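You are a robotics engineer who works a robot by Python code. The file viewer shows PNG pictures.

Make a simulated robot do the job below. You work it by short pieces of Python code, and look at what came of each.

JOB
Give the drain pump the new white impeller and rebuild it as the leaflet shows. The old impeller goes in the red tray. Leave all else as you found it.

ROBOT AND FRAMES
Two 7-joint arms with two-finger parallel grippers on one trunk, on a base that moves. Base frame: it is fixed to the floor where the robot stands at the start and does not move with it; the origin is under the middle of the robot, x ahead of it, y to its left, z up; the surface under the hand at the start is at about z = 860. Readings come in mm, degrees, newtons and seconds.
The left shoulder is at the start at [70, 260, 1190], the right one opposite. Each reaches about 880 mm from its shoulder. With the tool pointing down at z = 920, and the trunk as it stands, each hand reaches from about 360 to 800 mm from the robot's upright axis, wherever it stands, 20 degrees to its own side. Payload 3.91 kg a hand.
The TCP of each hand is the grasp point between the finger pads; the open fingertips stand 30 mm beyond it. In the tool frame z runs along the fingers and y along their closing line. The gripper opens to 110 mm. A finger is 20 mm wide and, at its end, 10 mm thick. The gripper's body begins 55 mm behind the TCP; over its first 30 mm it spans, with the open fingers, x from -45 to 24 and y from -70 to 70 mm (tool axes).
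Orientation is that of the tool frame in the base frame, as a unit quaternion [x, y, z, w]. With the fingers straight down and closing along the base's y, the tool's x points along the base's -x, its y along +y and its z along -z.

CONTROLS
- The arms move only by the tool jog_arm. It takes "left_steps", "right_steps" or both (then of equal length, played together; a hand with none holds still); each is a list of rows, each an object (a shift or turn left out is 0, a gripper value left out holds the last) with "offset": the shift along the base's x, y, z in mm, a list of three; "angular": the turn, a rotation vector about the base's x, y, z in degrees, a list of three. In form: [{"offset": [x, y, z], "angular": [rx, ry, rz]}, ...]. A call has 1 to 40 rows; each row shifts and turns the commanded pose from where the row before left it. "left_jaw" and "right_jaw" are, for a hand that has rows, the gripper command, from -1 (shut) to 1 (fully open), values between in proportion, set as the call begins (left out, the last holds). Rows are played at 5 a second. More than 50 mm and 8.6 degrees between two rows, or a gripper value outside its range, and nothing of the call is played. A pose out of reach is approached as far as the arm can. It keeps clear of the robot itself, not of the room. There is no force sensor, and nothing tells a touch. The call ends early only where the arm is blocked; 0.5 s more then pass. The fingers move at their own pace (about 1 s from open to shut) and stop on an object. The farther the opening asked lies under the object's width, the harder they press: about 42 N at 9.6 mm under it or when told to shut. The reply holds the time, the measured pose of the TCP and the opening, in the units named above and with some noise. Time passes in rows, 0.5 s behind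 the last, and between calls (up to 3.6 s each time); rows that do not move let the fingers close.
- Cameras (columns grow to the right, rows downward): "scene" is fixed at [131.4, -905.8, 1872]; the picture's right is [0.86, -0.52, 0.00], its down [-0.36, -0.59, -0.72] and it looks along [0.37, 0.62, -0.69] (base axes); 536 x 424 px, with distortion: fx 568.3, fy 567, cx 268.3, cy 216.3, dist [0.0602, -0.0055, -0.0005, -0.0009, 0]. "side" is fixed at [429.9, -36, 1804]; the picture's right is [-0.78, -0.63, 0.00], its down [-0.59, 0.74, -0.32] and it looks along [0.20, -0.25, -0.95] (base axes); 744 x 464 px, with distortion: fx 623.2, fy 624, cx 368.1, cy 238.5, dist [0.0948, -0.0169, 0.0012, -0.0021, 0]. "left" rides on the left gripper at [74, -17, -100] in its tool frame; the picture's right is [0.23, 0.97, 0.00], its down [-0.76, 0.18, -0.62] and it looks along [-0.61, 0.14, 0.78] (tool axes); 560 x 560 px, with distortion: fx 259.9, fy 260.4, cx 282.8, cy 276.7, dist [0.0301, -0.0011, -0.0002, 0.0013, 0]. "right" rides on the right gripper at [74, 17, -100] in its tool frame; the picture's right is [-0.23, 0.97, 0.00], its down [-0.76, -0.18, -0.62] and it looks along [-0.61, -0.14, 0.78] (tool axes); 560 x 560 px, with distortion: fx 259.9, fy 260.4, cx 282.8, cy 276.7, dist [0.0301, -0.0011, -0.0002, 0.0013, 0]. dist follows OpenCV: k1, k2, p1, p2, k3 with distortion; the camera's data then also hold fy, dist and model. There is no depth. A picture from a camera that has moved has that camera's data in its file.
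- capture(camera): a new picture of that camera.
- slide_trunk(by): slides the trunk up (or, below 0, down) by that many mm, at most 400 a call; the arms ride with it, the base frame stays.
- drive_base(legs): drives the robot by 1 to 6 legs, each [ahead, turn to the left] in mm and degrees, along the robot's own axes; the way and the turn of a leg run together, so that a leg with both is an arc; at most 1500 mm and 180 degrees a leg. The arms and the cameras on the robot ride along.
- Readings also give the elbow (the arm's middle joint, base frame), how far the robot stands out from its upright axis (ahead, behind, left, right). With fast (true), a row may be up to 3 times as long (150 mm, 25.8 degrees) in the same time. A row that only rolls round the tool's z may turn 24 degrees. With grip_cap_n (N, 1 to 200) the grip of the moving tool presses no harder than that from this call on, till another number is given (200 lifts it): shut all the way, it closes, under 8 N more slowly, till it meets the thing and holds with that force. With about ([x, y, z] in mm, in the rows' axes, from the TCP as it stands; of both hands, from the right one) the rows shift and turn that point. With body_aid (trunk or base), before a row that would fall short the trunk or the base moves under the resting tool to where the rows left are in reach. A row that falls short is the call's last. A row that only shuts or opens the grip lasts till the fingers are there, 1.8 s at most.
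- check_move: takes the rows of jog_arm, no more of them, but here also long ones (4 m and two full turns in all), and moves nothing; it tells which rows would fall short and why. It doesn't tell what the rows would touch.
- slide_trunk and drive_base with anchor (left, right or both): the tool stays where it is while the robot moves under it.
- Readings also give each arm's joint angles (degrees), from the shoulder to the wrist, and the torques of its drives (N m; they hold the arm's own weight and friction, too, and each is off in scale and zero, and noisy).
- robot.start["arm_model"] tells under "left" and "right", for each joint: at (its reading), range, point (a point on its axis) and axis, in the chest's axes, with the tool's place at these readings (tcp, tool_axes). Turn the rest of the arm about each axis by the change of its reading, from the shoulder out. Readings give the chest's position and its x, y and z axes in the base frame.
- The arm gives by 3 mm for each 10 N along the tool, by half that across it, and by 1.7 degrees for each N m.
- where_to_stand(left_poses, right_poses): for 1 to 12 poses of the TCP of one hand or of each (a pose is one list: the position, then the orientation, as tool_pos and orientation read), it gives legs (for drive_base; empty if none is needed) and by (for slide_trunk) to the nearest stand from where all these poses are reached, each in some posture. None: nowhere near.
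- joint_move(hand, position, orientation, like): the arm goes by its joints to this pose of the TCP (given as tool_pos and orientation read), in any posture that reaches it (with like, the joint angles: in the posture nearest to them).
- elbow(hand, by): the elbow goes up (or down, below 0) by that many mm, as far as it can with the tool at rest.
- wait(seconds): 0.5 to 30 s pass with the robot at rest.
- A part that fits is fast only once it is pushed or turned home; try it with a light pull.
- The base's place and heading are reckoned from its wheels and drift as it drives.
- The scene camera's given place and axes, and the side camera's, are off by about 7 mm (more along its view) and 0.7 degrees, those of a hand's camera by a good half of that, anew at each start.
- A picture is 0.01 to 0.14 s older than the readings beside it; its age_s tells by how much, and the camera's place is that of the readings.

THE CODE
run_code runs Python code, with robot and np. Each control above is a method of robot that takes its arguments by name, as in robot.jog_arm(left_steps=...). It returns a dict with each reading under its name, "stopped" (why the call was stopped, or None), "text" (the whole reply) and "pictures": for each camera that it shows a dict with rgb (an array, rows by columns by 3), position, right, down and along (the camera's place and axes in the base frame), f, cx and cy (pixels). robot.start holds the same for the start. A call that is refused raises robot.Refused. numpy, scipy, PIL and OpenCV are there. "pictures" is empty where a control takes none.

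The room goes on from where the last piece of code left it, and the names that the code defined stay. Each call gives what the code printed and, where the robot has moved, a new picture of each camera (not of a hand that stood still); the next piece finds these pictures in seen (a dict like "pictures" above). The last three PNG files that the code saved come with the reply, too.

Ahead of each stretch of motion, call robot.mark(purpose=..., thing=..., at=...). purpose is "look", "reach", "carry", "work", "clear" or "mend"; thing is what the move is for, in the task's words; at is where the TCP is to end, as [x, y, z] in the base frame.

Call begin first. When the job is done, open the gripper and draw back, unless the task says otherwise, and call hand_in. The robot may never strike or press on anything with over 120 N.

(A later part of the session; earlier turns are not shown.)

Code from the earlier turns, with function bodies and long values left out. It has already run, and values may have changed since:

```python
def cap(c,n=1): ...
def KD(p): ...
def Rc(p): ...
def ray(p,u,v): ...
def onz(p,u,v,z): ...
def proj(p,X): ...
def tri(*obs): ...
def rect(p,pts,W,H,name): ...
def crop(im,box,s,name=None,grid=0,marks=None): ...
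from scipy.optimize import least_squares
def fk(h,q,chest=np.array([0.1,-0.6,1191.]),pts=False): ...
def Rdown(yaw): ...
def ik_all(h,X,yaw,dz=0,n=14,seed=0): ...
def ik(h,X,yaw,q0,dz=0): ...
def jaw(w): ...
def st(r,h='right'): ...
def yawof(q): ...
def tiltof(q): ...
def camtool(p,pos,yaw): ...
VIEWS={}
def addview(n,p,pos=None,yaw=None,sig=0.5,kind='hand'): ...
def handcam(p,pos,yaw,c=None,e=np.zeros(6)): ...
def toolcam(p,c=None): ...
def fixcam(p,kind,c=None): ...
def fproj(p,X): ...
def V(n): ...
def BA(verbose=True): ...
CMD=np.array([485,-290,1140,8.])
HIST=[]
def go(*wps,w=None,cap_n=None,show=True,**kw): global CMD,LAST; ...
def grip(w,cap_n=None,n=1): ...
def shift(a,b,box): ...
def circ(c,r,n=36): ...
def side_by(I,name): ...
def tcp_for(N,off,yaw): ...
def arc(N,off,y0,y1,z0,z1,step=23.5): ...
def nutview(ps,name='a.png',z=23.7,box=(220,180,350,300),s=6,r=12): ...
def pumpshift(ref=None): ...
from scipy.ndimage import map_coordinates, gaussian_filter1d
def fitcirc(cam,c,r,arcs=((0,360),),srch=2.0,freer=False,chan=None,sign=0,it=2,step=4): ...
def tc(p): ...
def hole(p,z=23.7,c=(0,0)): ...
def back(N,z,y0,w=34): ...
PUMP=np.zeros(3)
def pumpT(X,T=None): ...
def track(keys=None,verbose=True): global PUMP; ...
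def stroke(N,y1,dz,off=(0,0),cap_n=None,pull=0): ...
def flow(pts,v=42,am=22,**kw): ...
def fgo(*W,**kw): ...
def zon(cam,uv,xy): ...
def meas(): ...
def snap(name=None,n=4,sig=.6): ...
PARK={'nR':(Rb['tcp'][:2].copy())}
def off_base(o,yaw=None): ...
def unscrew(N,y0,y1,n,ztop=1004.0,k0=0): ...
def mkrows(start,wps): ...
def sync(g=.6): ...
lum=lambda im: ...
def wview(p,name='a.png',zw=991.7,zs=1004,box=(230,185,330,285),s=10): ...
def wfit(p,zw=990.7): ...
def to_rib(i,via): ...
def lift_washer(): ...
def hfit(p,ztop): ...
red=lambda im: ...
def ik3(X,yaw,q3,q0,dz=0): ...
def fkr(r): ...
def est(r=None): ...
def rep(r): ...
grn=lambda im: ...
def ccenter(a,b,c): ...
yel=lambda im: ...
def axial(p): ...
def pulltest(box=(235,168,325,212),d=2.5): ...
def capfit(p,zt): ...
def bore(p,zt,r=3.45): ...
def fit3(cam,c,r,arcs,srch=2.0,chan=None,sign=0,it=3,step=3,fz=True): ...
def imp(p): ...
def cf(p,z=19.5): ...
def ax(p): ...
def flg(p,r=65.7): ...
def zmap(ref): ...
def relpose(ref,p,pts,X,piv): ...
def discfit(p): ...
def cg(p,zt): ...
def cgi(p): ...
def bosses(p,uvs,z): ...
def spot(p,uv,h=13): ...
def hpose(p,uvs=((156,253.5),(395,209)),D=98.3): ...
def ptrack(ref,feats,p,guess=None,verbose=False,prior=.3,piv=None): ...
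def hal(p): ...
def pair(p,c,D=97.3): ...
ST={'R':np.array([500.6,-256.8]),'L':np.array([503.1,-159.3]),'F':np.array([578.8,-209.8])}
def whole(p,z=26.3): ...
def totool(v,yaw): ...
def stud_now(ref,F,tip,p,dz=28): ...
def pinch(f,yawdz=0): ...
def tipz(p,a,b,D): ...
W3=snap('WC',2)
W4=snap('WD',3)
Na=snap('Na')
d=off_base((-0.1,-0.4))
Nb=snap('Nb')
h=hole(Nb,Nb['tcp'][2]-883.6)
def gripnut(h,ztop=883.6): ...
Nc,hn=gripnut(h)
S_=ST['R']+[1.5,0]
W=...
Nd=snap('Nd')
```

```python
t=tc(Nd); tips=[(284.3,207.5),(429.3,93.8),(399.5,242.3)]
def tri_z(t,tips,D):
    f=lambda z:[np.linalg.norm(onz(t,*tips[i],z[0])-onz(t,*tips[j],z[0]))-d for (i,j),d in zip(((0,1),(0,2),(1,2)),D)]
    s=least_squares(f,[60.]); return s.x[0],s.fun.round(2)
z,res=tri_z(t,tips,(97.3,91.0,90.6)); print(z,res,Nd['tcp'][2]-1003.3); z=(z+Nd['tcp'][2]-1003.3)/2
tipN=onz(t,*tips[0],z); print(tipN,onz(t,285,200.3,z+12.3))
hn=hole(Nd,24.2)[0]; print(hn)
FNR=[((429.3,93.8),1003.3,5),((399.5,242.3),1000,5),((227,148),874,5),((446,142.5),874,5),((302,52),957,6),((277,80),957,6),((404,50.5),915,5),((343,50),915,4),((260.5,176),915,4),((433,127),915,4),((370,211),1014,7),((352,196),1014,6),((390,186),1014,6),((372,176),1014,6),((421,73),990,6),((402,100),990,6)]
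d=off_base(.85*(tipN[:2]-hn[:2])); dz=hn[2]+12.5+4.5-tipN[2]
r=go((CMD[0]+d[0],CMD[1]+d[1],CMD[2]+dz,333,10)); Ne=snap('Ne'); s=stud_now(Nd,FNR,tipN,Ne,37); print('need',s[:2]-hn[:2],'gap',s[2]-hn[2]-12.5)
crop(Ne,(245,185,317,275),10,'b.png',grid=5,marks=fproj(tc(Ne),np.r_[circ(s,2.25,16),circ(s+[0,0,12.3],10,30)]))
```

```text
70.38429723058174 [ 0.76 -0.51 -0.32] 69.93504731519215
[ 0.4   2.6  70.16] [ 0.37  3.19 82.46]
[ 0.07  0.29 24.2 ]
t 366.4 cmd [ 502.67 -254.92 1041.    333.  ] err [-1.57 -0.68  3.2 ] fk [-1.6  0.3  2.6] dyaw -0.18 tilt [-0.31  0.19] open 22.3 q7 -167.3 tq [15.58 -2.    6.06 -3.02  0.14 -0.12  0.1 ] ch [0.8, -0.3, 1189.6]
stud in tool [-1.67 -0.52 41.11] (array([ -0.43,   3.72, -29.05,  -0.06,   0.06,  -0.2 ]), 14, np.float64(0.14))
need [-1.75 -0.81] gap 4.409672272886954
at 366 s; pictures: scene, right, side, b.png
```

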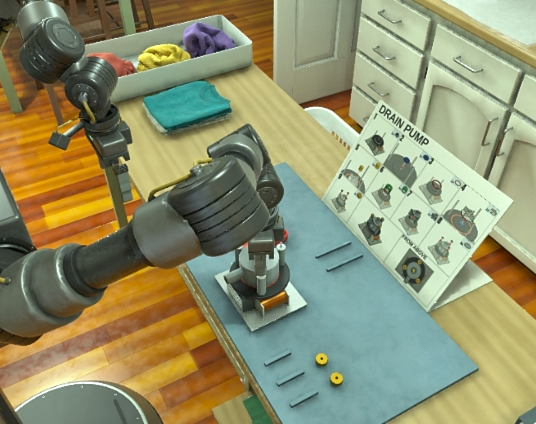

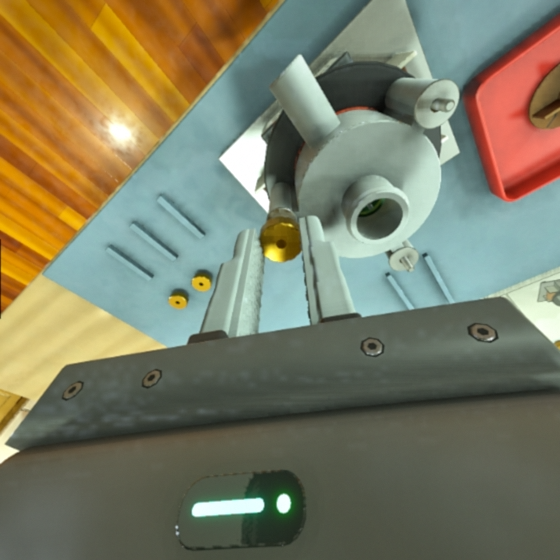

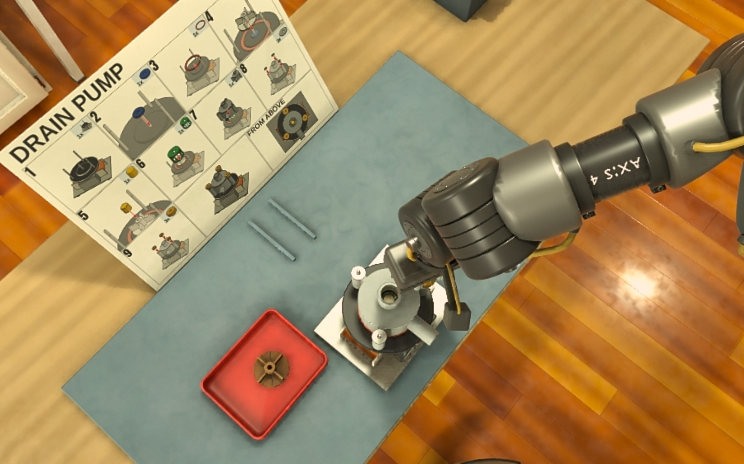

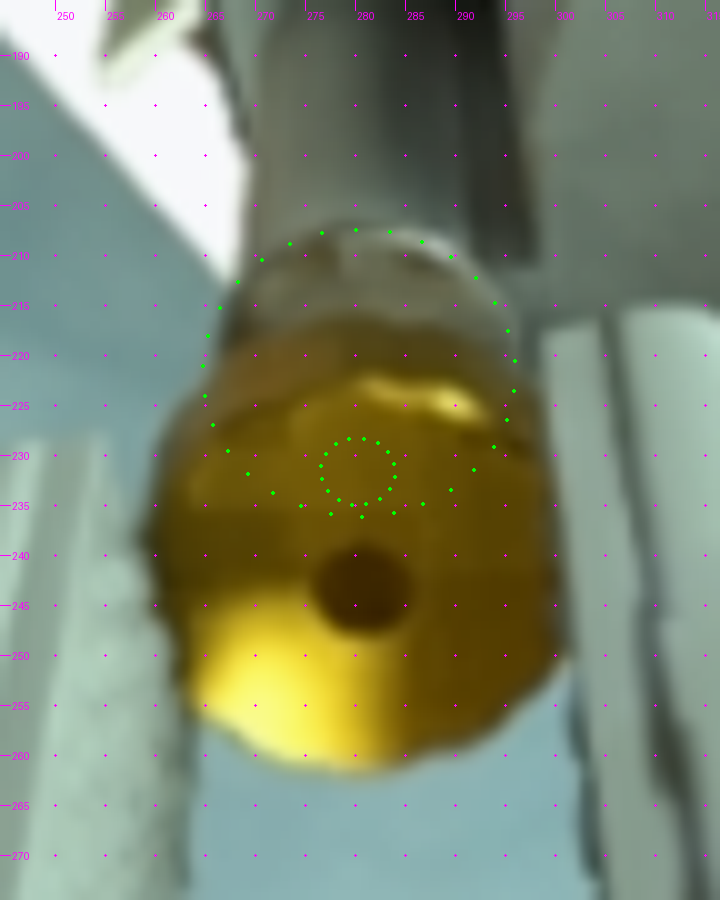

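```python
need=s[:2]-hn[:2]; d=off_base(.7*need)
r=go((CMD[0]+d[0],CMD[1]+d[1],CMD[2]-2.8,333)); Nf=snap('Nf'); s=stud_now(Nd,FNR,tipN,Nf,37); print('need',s[:2]-hn[:2],'gap',s[2]-hn[2]-12.5)
```

```text
t 367.3 cmd [ 503.47 -256.02 1038.2   333.  ] err [-3.57 -0.48  1.  ] fk [-1.9 -0.4  2. ] dyaw -0.07 tilt [-0.2   0.17] open 22.3 q7 -167.5 tq [15.97 -2.52  5.03 -3.25  0.03 -0.13  0.  ] ch [0.5, -0.1, 1189.6]
stud in tool [-0.1   0.79 37.4 ] (array([  0.38,   1.84, -32.76,   0.  ,   0.03,  -0.19]), 13, np.float64(0.15))
need [-0.17  0.5 ] gap 0.6996722728869536
at 367 s; pictures: scene, side
```

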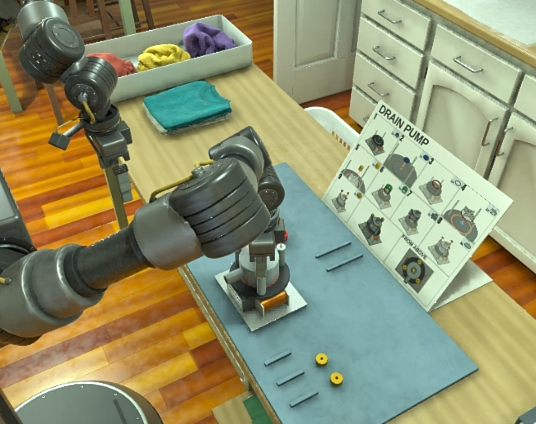

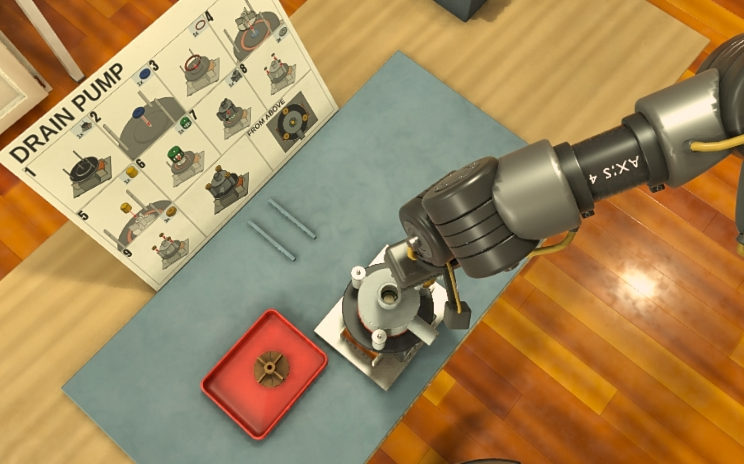

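```python
d=off_base((0.05,0.3))
r=go((CMD[0]+d[0],CMD[1]+d[1],CMD[2]-.3,333),(CMD[0]+d[0],CMD[1]+d[1],CMD[2]-5,333,2.4)); Ng=snap('Ng'); s=stud_now(Nd,FNR,tipN,Ng,37); print('need',s[:2]-hn[:2],'gap',s[2]-hn[2]-12.5,hole(Ng,24.2))
```

```text
t 368.1 cmd [ 503.57 -255.72 1033.2   333.  ] err [-2.27 -2.18  2.8 ] fk [-0.8 -0.7  1.7] dyaw 0.07 tilt [-0.31  0.19] open 22.3 q7 -167.6 tq [16.16 -2.5   5.33 -2.99 -0.11 -0.28  0.07] ch [0.6, -0.2, 1189.6]
stud in tool [ 0.87  0.57 32.62] (array([  1.34,   1.6 , -37.54,   0.01,   0.06,  -0.15]), 12, np.float64(0.12))
need [0.79 0.28] gap -4.080327727113048 (array([ 0.06,  0.28, 24.2 ]), 2.64, 0.05, 90)
at 368 s; pictures: scene, right, side
```

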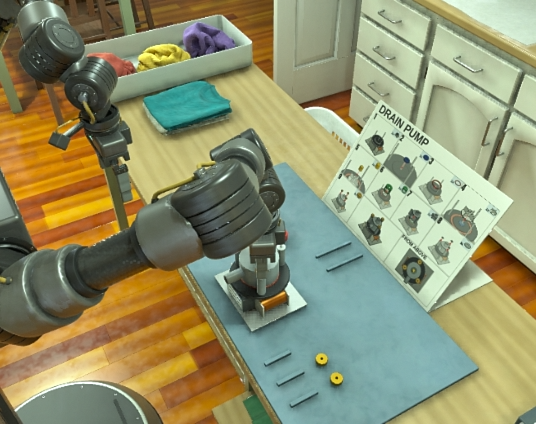

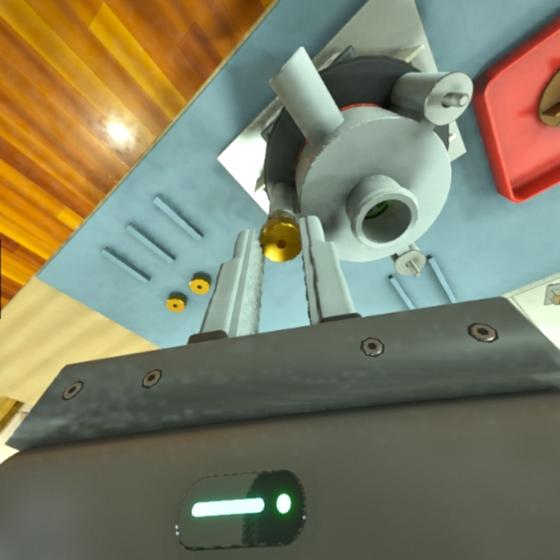

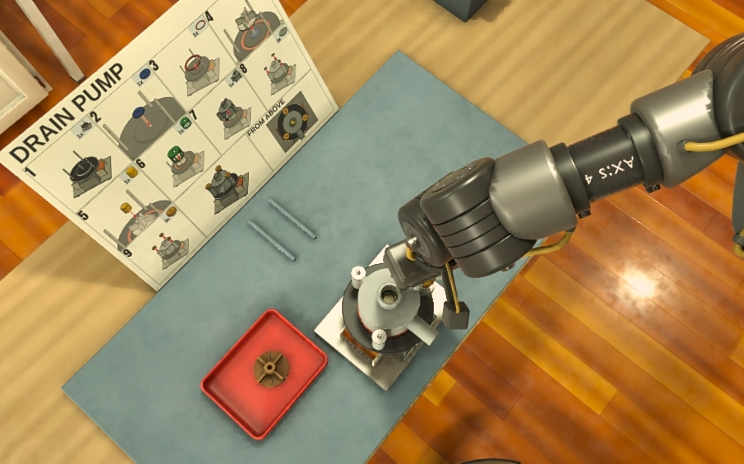

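```python
d=off_base((0.35,0.15))
r=go((CMD[0]+d[0],CMD[1]+d[1],CMD[2]-6.6,333,2.3)); Nh=snap('Nh'); s=stud_now(Nd,FNR,tipN,Nh,37); print('need',s[:2]-hn[:2],'gap',s[2]-hn[2]-12.5,hole(Nh,24.2),Nh['tcp'])
side_by([crop(p,(245,195,317,275),9,grid=10) for p in (Ng,Nh)],'a.png')
for c,r_ in HIST:
    if 10<r_['time']<52: print(round(r_['time'],1),c.round(1),np.round(r_['right_tool_pos'],1),round(yawof(r_['right_orientation']),1),round(r_['right_opening'],1),np.round(r_['right_joint torques'],2))
```

```text
t 369.0 cmd [ 503.37 -255.42 1026.6   333.  ] err [-2.27 -2.28  5.  ] fk [-2.8 -2.1  6.1] dyaw 0.04 tilt [-0.31  0.19] open 22.3 q7 -167.5 tq [13.09 -3.02  5.29 -2.97  0.6  -0.12  0.08] ch [-2.2, -1.0, 1191.2]
stud in tool [ 0.24  0.14 28.4 ] (array([  0.98,   2.27, -41.76,  -0.07,   0.04,  -0.37]), 12, np.float64(0.14))
need [ 0.17 -0.15] gap -8.300327727113046 (array([ 0.33,  0.28, 24.2 ]), 2.71, 0.12, 90) [ 501.82 -257.15 1032.28]
10.4 [ 499.3 -253.6 1028.     2. ] [ 499.4 -253.2 1028.5] 1.9 40.2 [16.46 -1.74  5.6  -2.28  0.03 -0.09 -0.02]
11.0 [ 499.3 -254.3 1028.     2. ] [ 498.3 -255.1 1028.3] 1.9 30.1 [16.03 -1.61  5.86 -2.04  0.05 -0.14  0.06]
11.5 [ 499.3 -254.3 1028.     2. ] [ 498.4 -255.1 1027.7] 1.9 23.8 [16.11 -2.39  5.87 -2.72  0.29 -0.1   0.05]
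12.8 [ 499.3 -254.3 1028.4   96. ] [ 500.2 -256.7 1027.7] 96.2 23.7 [16.52 -3.21  7.64 -1.3   1.32  0.56 -0.02]
15.5 [ 498.3 -254.1 1030.4  331. ] [ 497.7 -253.7 1028.2] -28.7 23.7 [18.59 -2.18  6.08 -4.06 -0.46 -0.26  0.07]
16.2 [ 499.3 -255.  1029.   331. ] [ 499.5 -254.6 1028.5] -29.1 33.7 [15.74 -2.98  5.68 -2.59  0.06 -0.12  0.03]
19.7 [ 499.3 -255.  1029.     0. ] [ 499.6 -252.9 1028. ] -0.2 33.7 [16.44 -2.52  6.46 -2.06  0.07 -0.09 -0.03]
20.5 [ 499.3 -255.  1029.     0. ] [ 498.5 -254.8 1028.6] -0.2 23.2 [15.61 -2.38  6.06 -1.92  0.32 -0.22  0.12]
24.0 [ 499.3 -255.  1031.5  333. ] [ 499.  -254.6 1030.7] -27.0 23.4 [17.88 -1.54  5.63 -4.1  -0.75 -0.24  0.02]
27.9 [ 499.3 -255.  1029.8    0. ] [ 498.4 -255.2 1029.8] 0.1 33.9 [16.39 -2.5   6.31 -3.08  0.03  0.03  0.01]
32.0 [ 499.3 -255.  1032.5  333. ] [ 499.3 -255.7 1030.7] -27.1 22.2 [19.12 -1.44  6.78 -4.03 -0.29 -0.21  0.02]
36.2 [ 499.3 -255.  1029.     0. ] [ 498.9 -256.2 1029.9] 0.1 34.6 [15.65 -1.72  6.54 -2.33 -0.05 -0.15  0.06]
40.4 [ 499.3 -255.  1031.7  333. ] [ 500.3 -256.1 1029.3] -26.6 23.7 [18.76 -1.76  7.63 -3.99  0.72 -0.15  0.  ]
44.6 [ 500.1 -257.5 1030.     0. ] [ 498.6 -256.6 1032.4] -0.0 33.5 [16.51 -1.25  6.05 -2.45 -0.12  0.01  0.03]
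48.8 [ 500.1 -257.5 1032.6  333. ] [ 499.3 -257.8 1032.9] -26.8 22.0 [16.02 -2.68  5.5  -2.45 -0.07  0.21  0.02]
49.3 [ 500.1 -257.5 1035.5  333. ] [ 500.1 -256.6 1037. ] -26.8 22.0 [16.27 -2.81  6.09 -3.46 -0.05 -0.05  0.04]
50.0 [ 500.1 -257.5 1062.   333. ] [ 500.3 -257.1 1064.8] -26.8 22.0 [16.07 -2.92  5.76 -3.39 -0.04  0.   -0.01]
at 369 s; pictures: scene, right, side, a.png
```

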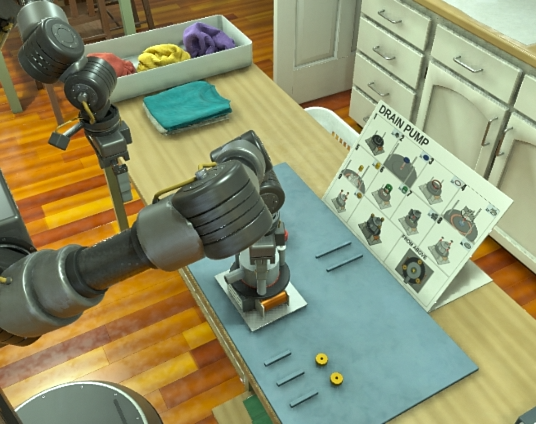

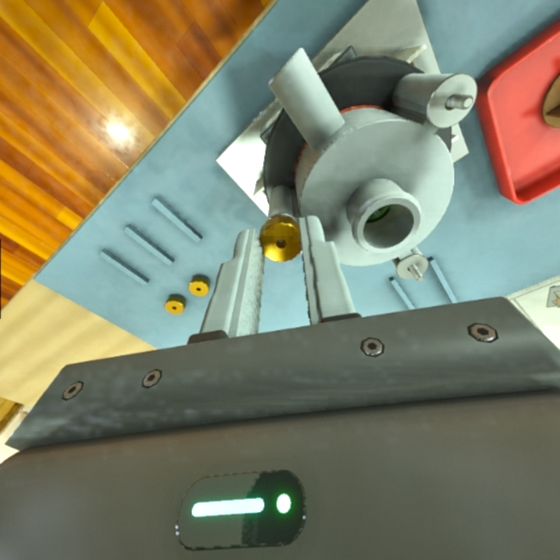

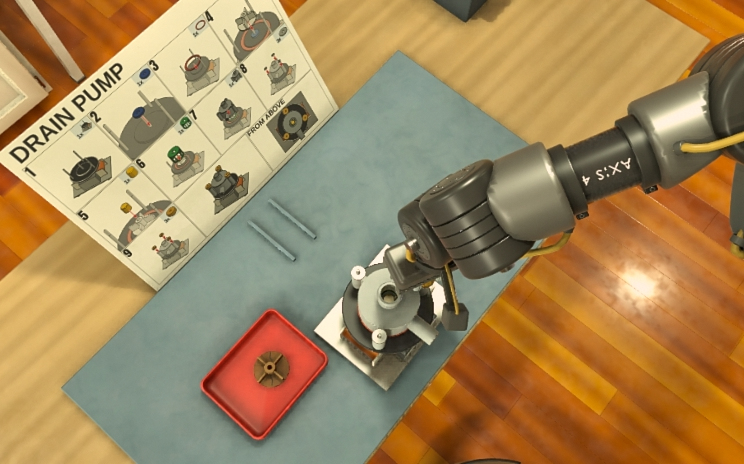

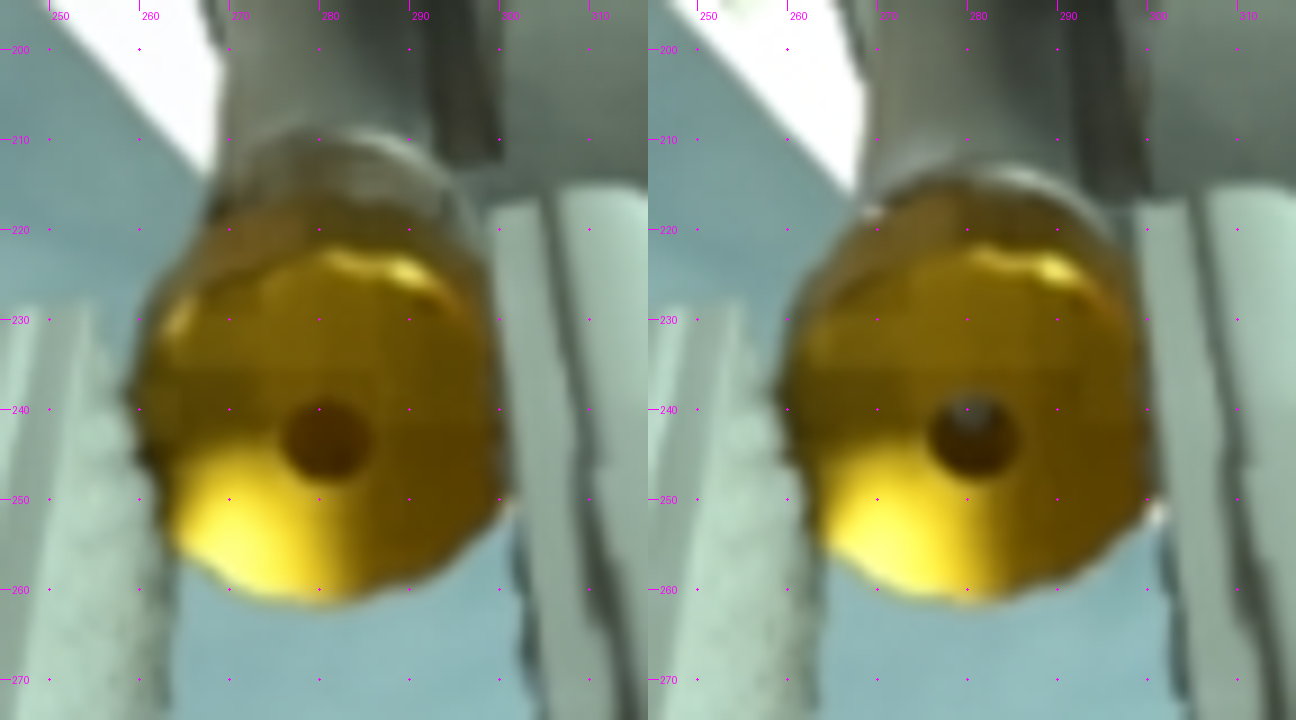

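```python
robot.mark(purpose='work',thing='first thumb nut',at=[*ST['R'],1028])
def turn(y1,dz=0,pre=None,cap_n=None,step=23.5):
    W=[] if pre is None else [(*pre,CMD[3])]
    p=CMD[:3].copy() if pre is None else np.array(pre,float); y0=CMD[3]; n=int(np.ceil(abs(y1-y0)/step-1e-9))
    if pre is not None: W.append((*pre,y0))
    W+=[(p[0],p[1],p[2]+dz*i/n,y0+(y1-y0)*i/n,42,24) for i in range(1,n+1)]
    return go(*W,w=0,cap_n=cap_n)
r=turn(0,-.1); Ni=snap('Ni'); print(Ni['tcp'],hole(Ni,24.2)); track()
side_by([crop(p,(245,195,317,275),9,grid=10) for p in (Ni,V('R3'))],'a.png')
```

```text
t 372.5 cmd [ 503.37 -255.42 1026.5     0.  ] err [-0.47 -1.78  5.  ] fk [-2.8 -0.3  4.7] dyaw 0.23 tilt [ 0.12 -0.23] open 22.3 q7 163.2 tq [14.93 -2.16  6.01 -2.41  0.13 -0.11  0.06] ch [-2.2, 0.3, 1189.6]
[ 502.19 -256.33 1030.81] (array([ 0.11,  0.22, 24.2 ]), 2.68, 0.09, 90)
Traceback (most recent call last):
  File "code178", line 8, in <module>
    r=turn(0,-.1); Ni=snap('Ni'); print(Ni['tcp'],hole(Ni,24.2)); track()
                                                                  ~~~~~^^
  File "code25", line 9, in track
    S=cap('side',3); cam=fixcam(S,'side'); A=[];B=[];ks=[]
                         ~~~~~~^^^^^^^^^^
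  File "code11", line 19, in fixcam
    p0=P[kind]; Rw=Rc(p0)@Rot.from_rotvec(np.radians(c[3:])).as_matrix().T
       ~^^^^^^
TypeError: list indices must be integers or slices, not str
at 372 s; pictures: scene, right, side
```

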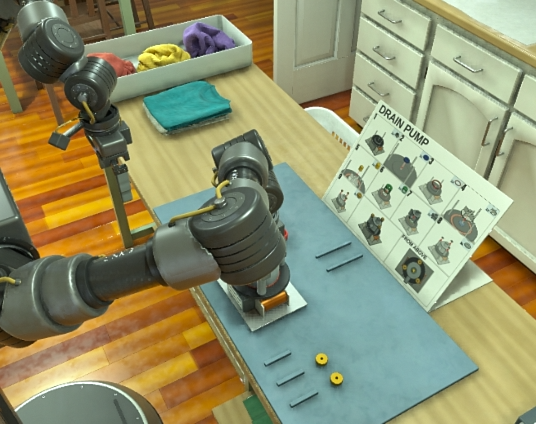

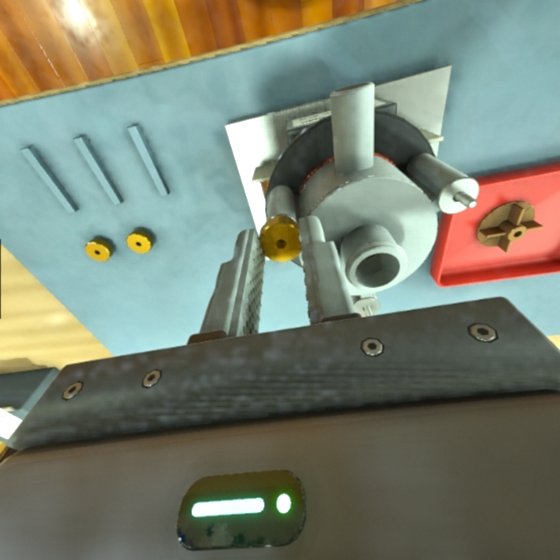

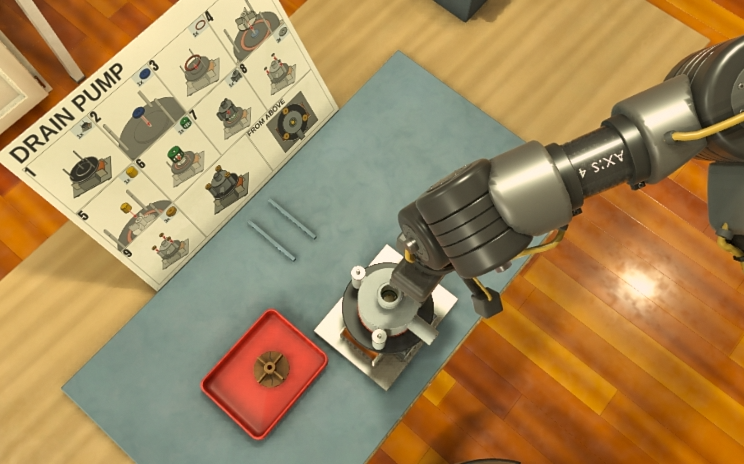

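```python
P=robot.start['pictures']
try: track()
except Exception as ex: print(ex)
side_by([crop(p,(245,195,317,275),9,grid=10) for p in (Ni,V('R3'))],'a.png')
side_by([crop(p,(200,50,500,330),2.5,grid=20) for p in (Ni,V('R3'))],'b.png')
```

```text
pump [-0.27 -2.11  1.19] ['pfl', 'pfr', 'pnr'] res 0.06
at 372 s; pictures: a.png, b.png
```

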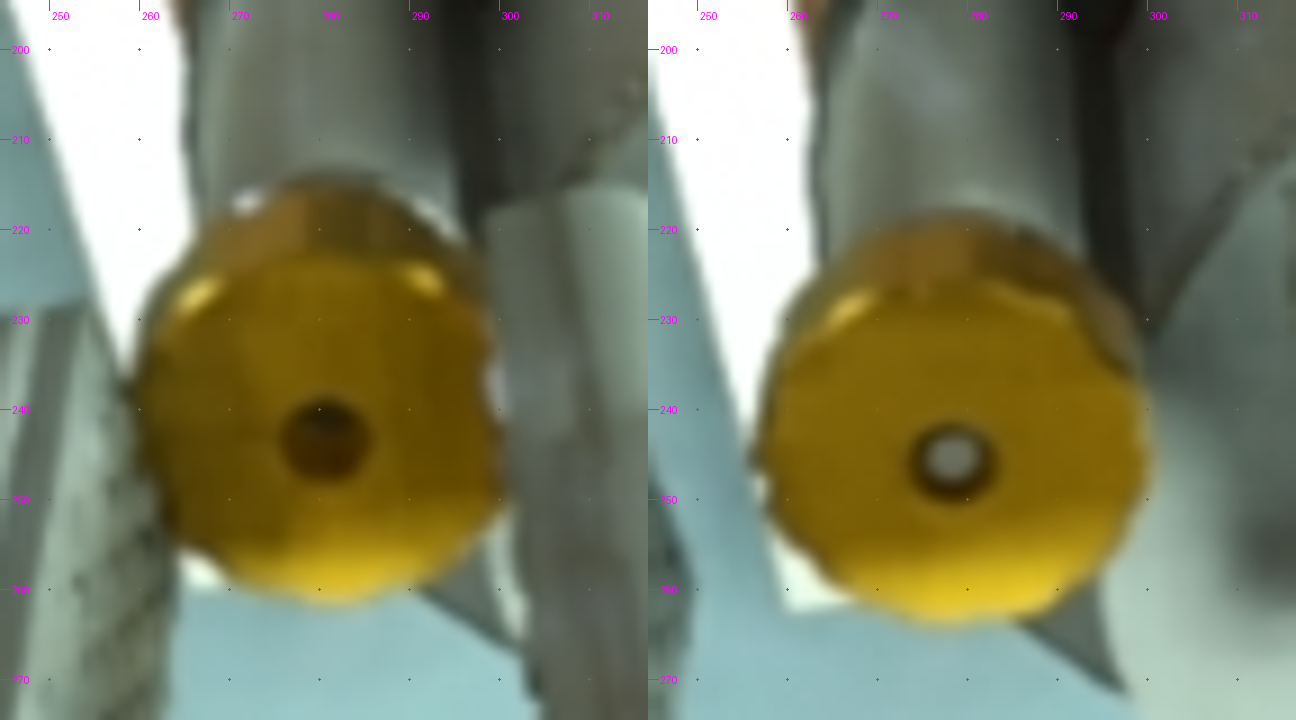

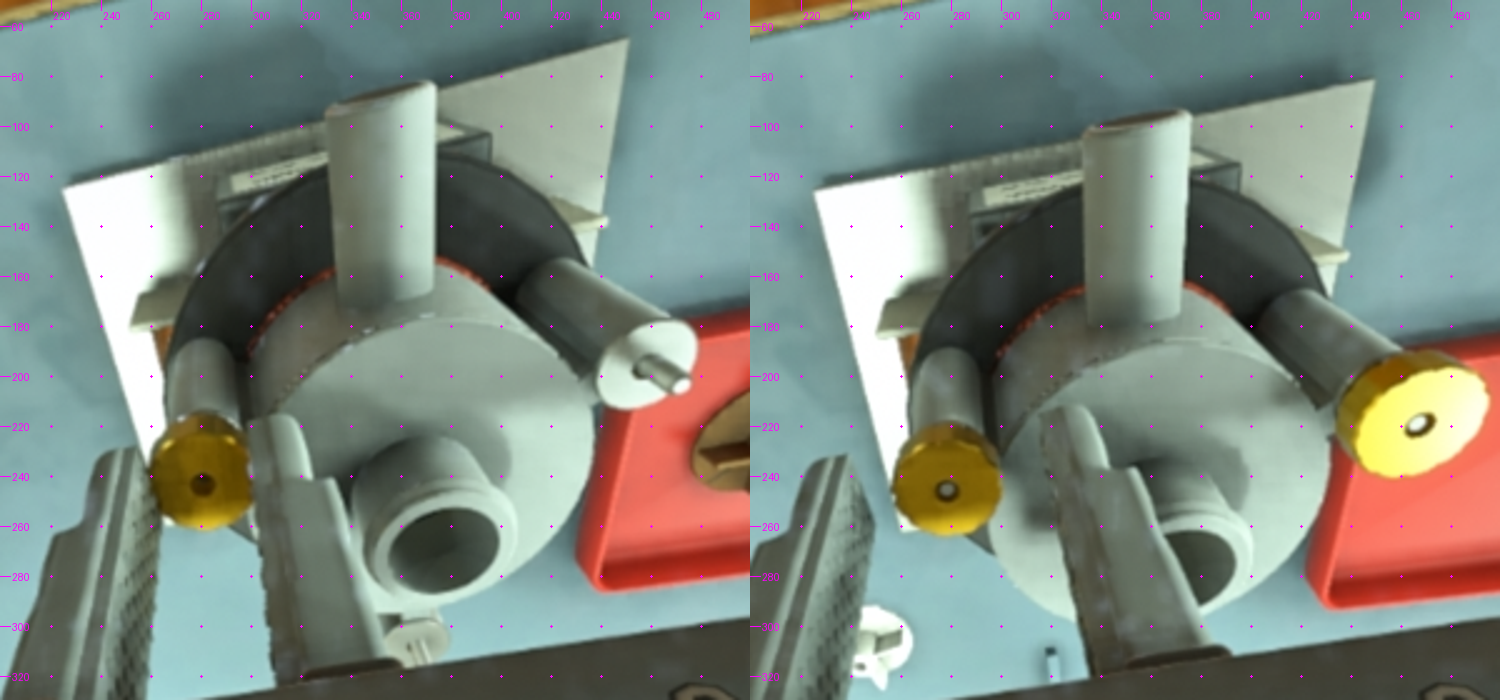

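```python
def rewind(y0,w=33):
    p=CMD[:3].copy(); ya=CMD[3]; n=int(np.ceil(abs(y0-ya)/23.5-1e-9))
    return go((*p,ya),*[(*p,ya+(y0-ya)*i/n,42,24) for i in range(1,n+1)],w=w,cap_n=200,show=False)
def regrip_pose(ztop,zt=23.3):
    a=snap(n=3); z=a['tcp'][2]-ztop; h=hole(a,z); e=h[0][:2]-[.1,.2]
    print('  nut at',h[0],h[1:],'tcp',a['tcp'].round(1))
    assert h[2]<.25 and np.linalg.norm(e)<3.5 and 2.3<h[1]<3.2
    d=off_base(e)*.7 if np.linalg.norm(e)>.5 else np.zeros(2); dz=.6*(zt-z) if abs(zt-z)>.8 else 0
    return (CMD[0]+d[0],CMD[1]+d[1],CMD[2]+dz),a
IM=[]
for k in (1,2,3):
    rewind(333); pre,a=regrip_pose(1007.4-.7*k)
    r=turn(0,-.8,pre=pre,cap_n=25); b=snap(n=3); IM.append(b); print('  z',b['tcp'][2].round(1),hole(b,23.5)[0]); track()
    if abs(r['right_joint torques'][6])>.25: break
side_by([crop(p,(255,215,307,270),7) for p in [Ni]+IM],'a.png')
```

```text
nut at [ 0.62 -1.41 21.6 ] (2.67, 0.05, 90) tcp [ 502.5 -254.5 1028.3]
t 380.3 cmd [ 502.57 -256.22 1026.7     0.  ] err [-1.57  0.62  1.3 ] fk [-0.4 -0.3  3.6] dyaw 0.11 tilt [-0.23 -0.34] open 24.1 q7 163.5 tq [15.71 -2.71  6.15 -3.07  0.3  -0.12 -0.11] ch [-0.2, -0.8, 1189.2]
  z 1029.5 [-0.05  0.25 23.5 ]
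pump [-0.26 -2.08  1.18] ['pfl', 'pfr', 'pnr'] res 0.12
  nut at [ 0.92  2.11 23.54] (2.69, 0.04, 90) tcp [ 501.3 -257.9 1029.5]
t 388.1 cmd [ 502.67 -254.72 1025.9     0.  ] err [-1.47 -2.68  0.8 ] fk [-1.3 -1.1  0.8] dyaw -0.00 tilt [-0.11 -0.23] open 22.4 q7 163.6 tq [16.18 -2.86  6.48 -2.73  0.3  -0.16  0.06] ch [-0.5, -0.3, 1188.8]
  z 1027.0 [-0.56  0.16 23.5 ]
pump [-0.48 -2.13  1.04] ['pfl', 'pfr', 'pnr'] res 0.1
  nut at [ 0.68 -0.6  22.07] (2.57, 0.06, 90) tcp [ 503.3 -255.5 1027.4]
t 396.5 cmd [ 502.07 -255.02 1025.8     0.  ] err [ 0.63 -0.48  2.  ] fk [-0.2 -1.8  1.2] dyaw -0.23 tilt [-0.   -0.11] open 22.4 q7 164.0 tq [15.87 -2.26  6.83 -1.47  0.23  0.6   0.01] ch [0.1, -1.2, 1188.1]
  z 1027.3 [ 1.48  0.26 23.5 ]
pump [-0.65 -2.17  0.93] ['pfl', 'pfr', 'pnr'] res 0.08
at 397 s; pictures: scene, side, a.png
```

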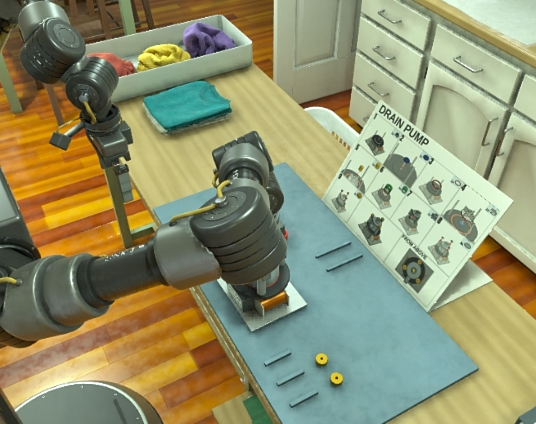

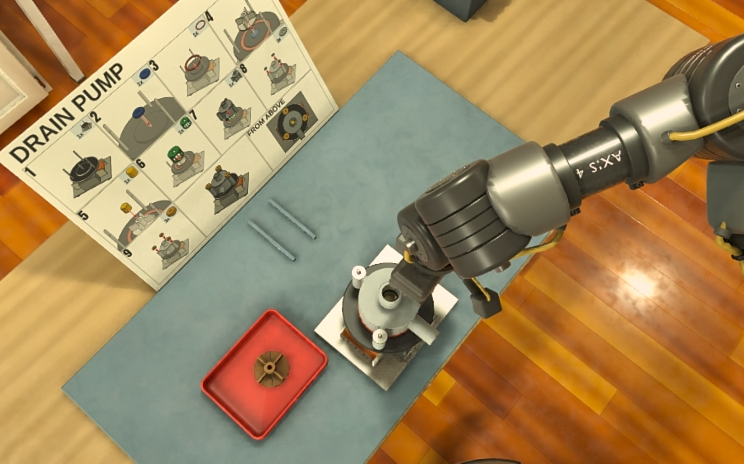

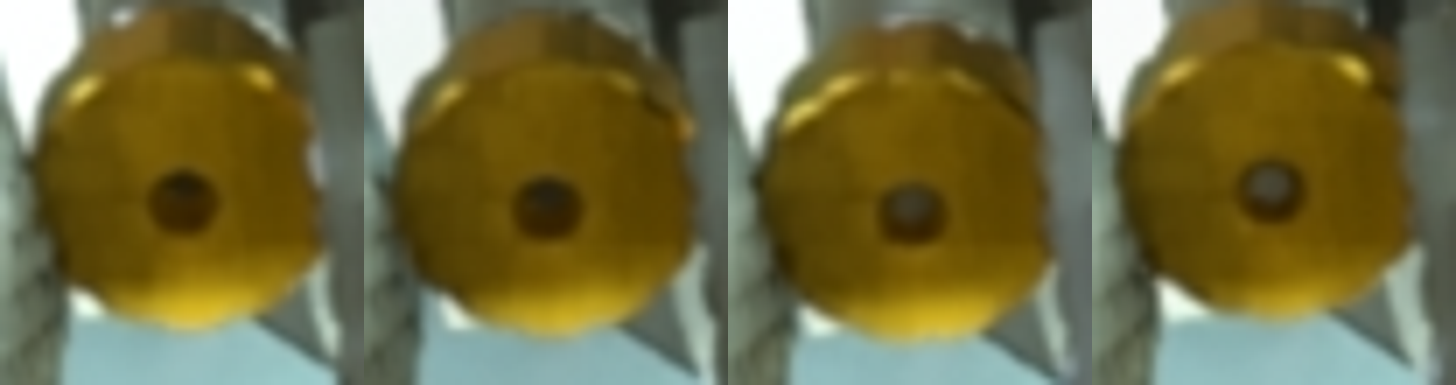

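```python
rewind(333); pre,a=regrip_pose(1004.5)
def snug(pre,ylo,piece=70,cap_n=25,lim=.22):
    IM=[]
    while CMD[3]>ylo+1:
        y=max(ylo,CMD[3]-piece); r=turn(y,-.1,pre=pre,cap_n=cap_n); pre=None; b=snap(n=3); IM.append(b); p0=PUMP.copy(); track()
        if abs(r['right_joint torques'][6])>lim or abs(PUMP[2]-p0[2])>.8: break
    return IM
IM=snug(pre,0)
side_by([crop(p,(250,212,312,272),4.5) for p in [a]+IM],'a.png')
```

```text
nut at [-1.04 -1.16 24.62] (2.48, 0.06, 90) tcp [ 500.7 -255.  1029.1]
t 402.2 cmd [ 502.37 -256.22 1024.9   263.  ] err [-0.67  0.12  3.3 ] fk [-0.3  0.6  3.8] dyaw 0.10 tilt [-0.13  0.5 ] open 24.2 q7 -98.4 tq [14.63 -1.04  5.03 -1.99 -0.55 -0.09 -0.03] ch [-0.2, -0.1, 1190.2]
pump [-0.76 -2.18  0.9 ] ['pfl', 'pfr', 'pnr'] res 13.31
t 403.3 cmd [ 502.37 -256.22 1024.8   193.  ] err [ 0.23 -0.58  2.2 ] fk [ 0.5 -0.2  4.2] dyaw 0.33 tilt [0.54 0.29] open 24.2 q7 -29.4 tq [14.64 -1.39  5.21 -1.34 -0.45  0.31  0.09] ch [0.2, -0.4, 1190.3]
pump [-0.8  -2.28  0.87] ['pfl', 'pfr', 'pnr'] res 0.07
t 404.4 cmd [ 502.37 -256.22 1024.7   123.  ] err [-1.57 -1.18  1.7 ] fk [-0.7 -0.2  3. ] dyaw 0.13 tilt [0.41 0.04] open 22.5 q7 40.7 tq [14.99 -1.94  4.97 -1.75 -0.77 -0.04  0.11] ch [0.2, 0.2, 1191.0]
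pump [-0.85 -2.18  0.82] ['pfl', 'pnr'] res 0.02
t 405.5 cmd [ 502.37 -256.22 1024.6    53.  ] err [-1.07 -1.28  1.6 ] fk [-0.5  0.   2.6] dyaw 0.23 tilt [0.05 0.15] open 22.5 q7 110.8 tq [15.53 -2.05  4.95 -2.41 -0.99 -0.39  0.09] ch [0.1, 0.3, 1191.1]
pump not tracked ['pfl']
t 406.6 cmd [ 502.37 -256.22 1024.5     0.  ] err [-1.37 -1.68  2.2 ] fk [ 0.4 -0.   3.2] dyaw 0.34 tilt [ 0.   -0.11] open 22.5 q7 162.9 tq [15.48 -1.59  6.39 -3.2  -0.23 -0.04  0.18] ch [0.3, -0.2, 1190.5]
pump [-0.81 -2.28  0.86] ['pfl', 'pfr', 'pnr'] res 0.09
at 407 s; pictures: scene, side, a.png
```

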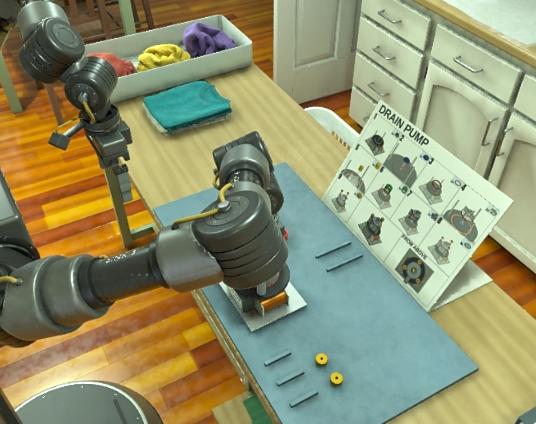

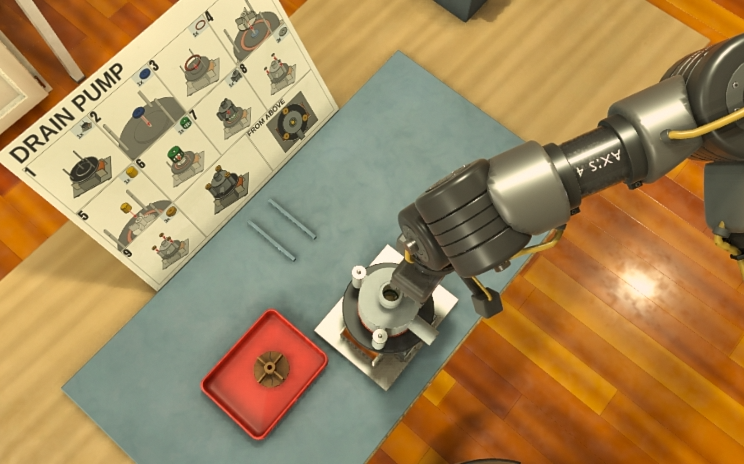

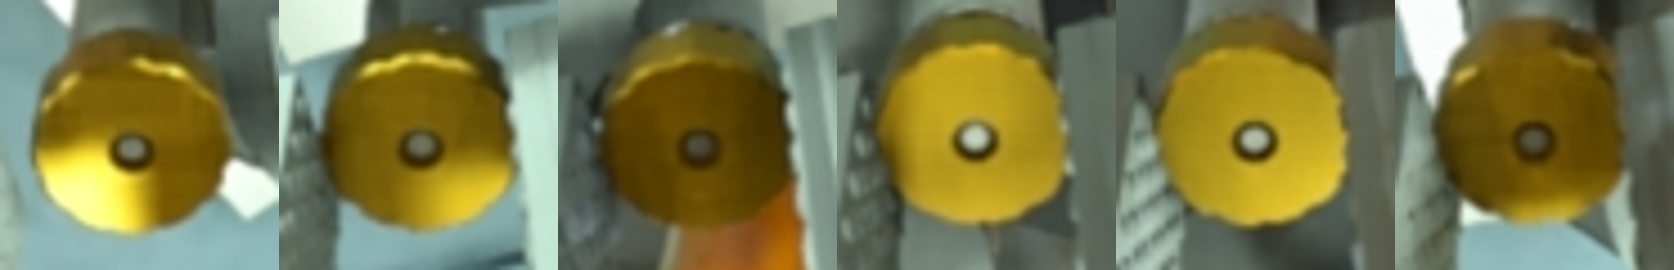

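```python
def nutinfo(p,z=23.5,arcs=(95,265)):
    t=tc(p); h=fitcirc(t,[0,0,z],2.7,srch=1.8,freer=True,chan=lambda im:im[...,0]-im[...,2],sign=1,it=3); c=h[0]
    im=p['rgb'].astype(float); uv0=fproj(t,c)[0]
    u,v=int(round(uv0[0])),int(round(uv0[1])); B=im[v-5:v+6,u-5:u+6,2]; yy,xx=np.mgrid[v-5:v+6,u-5:u+6]; m=np.hypot(xx-uv0[0],yy-uv0[1])<4.6
    w=np.clip(B-(B[m].max()+np.percentile(B[m],15))/2,0,None)*m; tip=np.array([(xx*w).sum(),(yy*w).sum()])/w.sum()
    an=np.radians(np.arange(*arcs,2.)); rs=np.arange(9.5,14,.05); y=(im[...,0]-im[...,2])/(im.sum(2)/3+15); R=[]
    for a_ in an:
        uv=fproj(t,np.c_[c[0]+rs*np.cos(a_),c[1]+rs*np.sin(a_),np.full(len(rs),z)]); g=-gaussian_filter1d(map_coordinates(y,[uv[:,1],uv[:,0]],order=1),6,order=1,mode='nearest'); R.append(rs[np.argmax(g)])
    return c,(tip-uv0).round(2),an,np.array(R)
import matplotlib
L=[]
for nm,p in [('R3',V('R3')),('open',a)]+[(str(round(q['yaw'])),q) for q in IM]:
    c,tp,an,R=nutinfo(p,arcs=(120,240)); R2=R-np.polyval(np.polyfit(an,R,2),an)
    sp={n:(R2*np.exp(-1j*n*an)).mean()*2 for n in range(10,22)}
    print(nm,c,tp,{n:(round(abs(v),2),round(np.degrees(np.angle(v)))) for n,v in sp.items() if n in (12,14,16,18)})
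side_by([crop(p,(254,212,308,268),9) for p in IM[2:]],'a.png')
side_by([crop(p,(254,212,308,268),9) for p in (IM[0],IM[1],V('R3'))],'b.png')
```

```text
Traceback (most recent call last):
  File "code182", line 10, in <module>
    import matplotlib
ModuleNotFoundError: No module named 'matplotlib'
at 407 s; pictures: none, as the robot has not moved
```

```python
for nm,p in [('R3',V('R3')),('open',a)]+[(str(round(q['yaw'])),q) for q in IM]:
    c,tp,an,R=nutinfo(p,arcs=(120,240)); R2=R-np.polyval(np.polyfit(an,R,2),an)
    sp={n:(R2*np.exp(-1j*n*an)).mean()*2 for n in range(10,22)}
    print(nm,c,tp,{n:(round(float(abs(v)),2),round(np.degrees(np.angle(v)))) for n,v in sp.items() if n in (12,14,16,18)})
side_by([crop(p,(254,212,308,268),9) for p in IM[2:]],'a.png')
side_by([crop(p,(254,212,308,268),9) for p in (IM[0],IM[1],V('R3'))],'b.png')
```

```text
R3 [-0.76 -1.23 23.5 ] [-0.1  -0.73] {12: (0.13, 127), 14: (0.04, 138), 16: (0.04, 172), 18: (0.04, 178)}
open [-0.39 -1.01 23.5 ] [ 0.21 -0.81] {12: (0.18, -129), 14: (0.06, 179), 16: (0.08, 43), 18: (0.03, -20)}
263 [-0.26  0.32 23.5 ] [ 0.07 -1.06] {12: (0.15, -149), 14: (0.06, -136), 16: (0.02, 38), 18: (0.02, 124)}
193 [-0.25  0.36 23.5 ] [-0.27 -0.9 ] {12: (0.34, 132), 14: (0.29, -141), 16: (0.22, -78), 18: (0.16, -79)}
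123 [ 1.12  0.22 23.5 ] [-0.05 -0.57] {12: (0.2, 117), 14: (0.07, -80), 16: (0.08, 6), 18: (0.07, 135)}
53 [ 0.88  0.26 23.5 ] [-0.08 -0.51] {12: (0.18, 90), 14: (0.04, 40), 16: (0.05, -146), 18: (0.06, 96)}
0 [ 0.86  0.29 23.5 ] [-0.16 -0.44] {12: (0.25, 115), 14: (0.08, 122), 16: (0.07, -175), 18: (0.1, -180)}
at 407 s; pictures: a.png, b.png
```

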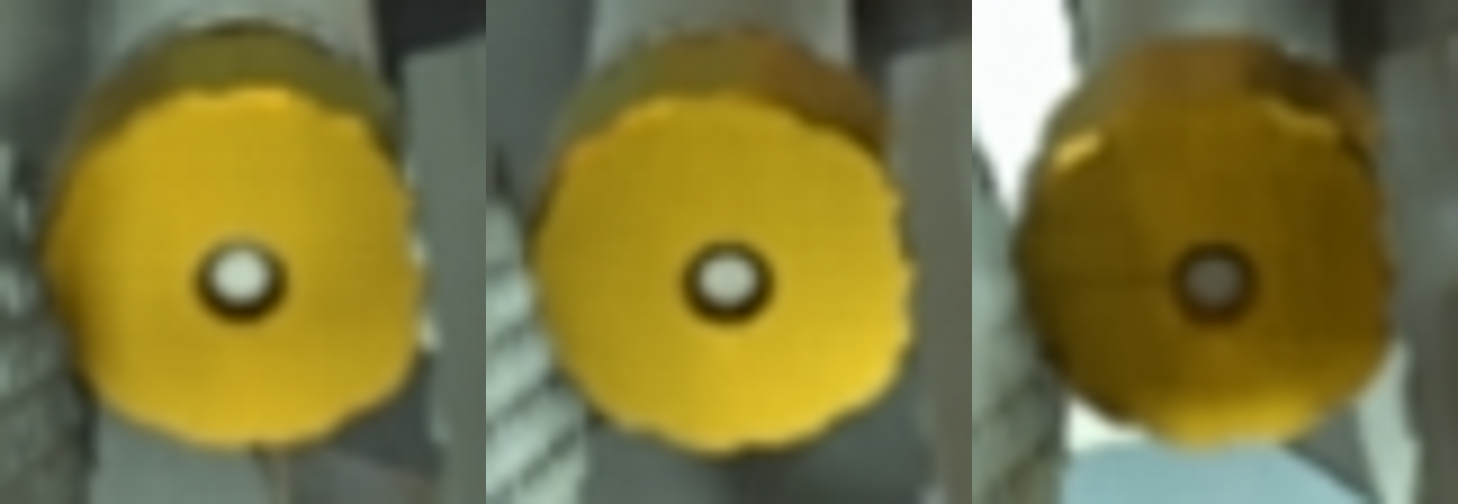

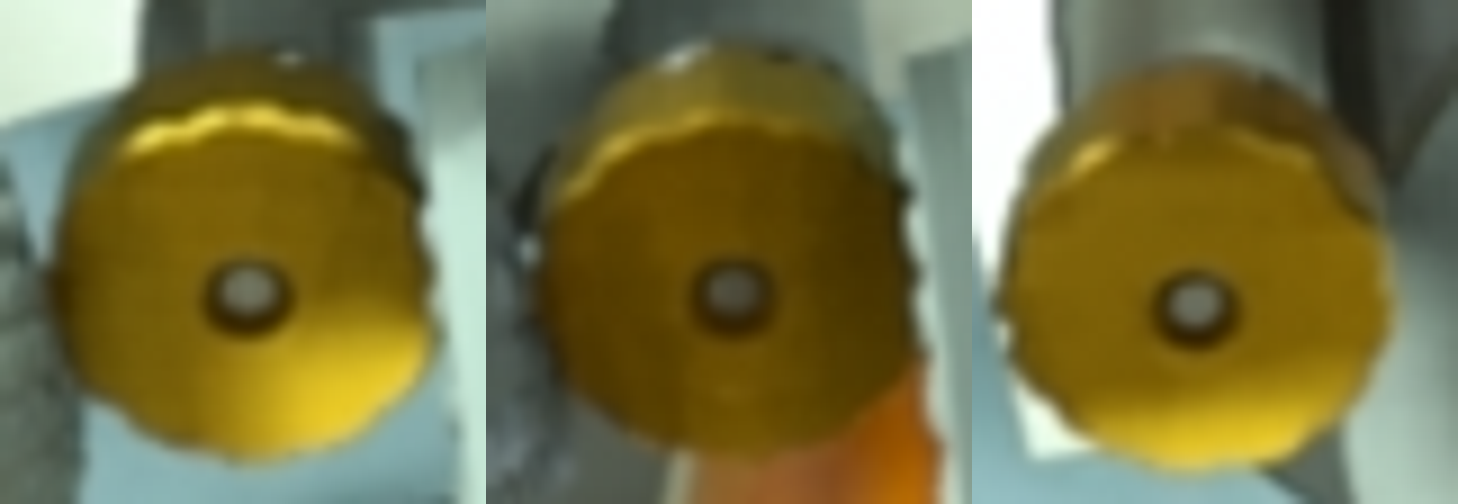

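```python
rewind(188); pre,a=regrip_pose(1003.9)
def snug(pre,ylo,piece=47,cap_n=25,lim=.24):
    IM=[]
    while CMD[3]>ylo+1:
        y=max(ylo,CMD[3]-piece); r=turn(y,0,pre=pre,cap_n=cap_n); pre=None; b=snap(n=3); IM.append(b); p0=PUMP.copy(); track()
        c,tp,an,R=nutinfo(b,arcs=(120,240)); R2=R-np.polyval(np.polyfit(an,R,2),an); v=(R2*np.exp(-12j*an)).mean()*2
        print('   nut',c,'tip',tp,'knurl',round(abs(v),2),round(np.degrees(np.angle(v))))
        if abs(r['right_joint torques'][6])>lim or abs(PUMP[2]-p0[2])>.8: break
    return IM
IM=snug(pre,94)
side_by([crop(p,(250,212,312,272),6) for p in [a]+IM],'a.png')
```

```text
nut at [ 0.92  0.53 22.89] (2.57, 0.13, 90) tcp [ 501.5 -256.6 1026.8]
t 411.3 cmd [ 502.97 -256.42 1024.5   141.  ] err [-1.47 -1.78  3.1 ] fk [-1.5  0.6  2.6] dyaw 0.21 tilt [0.18 0.18] open 22.3 q7 23.2 tq [15.71 -1.75  5.91 -2.02  0.29  0.16  0.19] ch [-1.0, 0.4, 1190.1]
pump [-0.93 -2.13  0.79] ['pfl', 'pnr'] res 0.06
   nut [-0.67  0.12 23.5 ] tip [-0.07 -0.58] knurl 0.04 -58
t 412.2 cmd [ 502.97 -256.42 1024.5    94.  ] err [-1.97 -1.88  3.  ] fk [-2.1 -1.   2.6] dyaw 0.62 tilt [ 0.08 -0.08] open 23.1 q7 69.3 tq [16.11 -1.28  5.67 -3.5  -0.14 -0.18  0.33] ch [-1.2, -0.3, 1190.8]
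pump [-0.89 -2.02  0.78] ['pfl', 'pnr'] res 0.16
   nut [-0.39  0.15 23.5 ] tip [ 0.01 -0.3 ] knurl 0.2 176
at 412 s; pictures: scene, right, side, a.png
```

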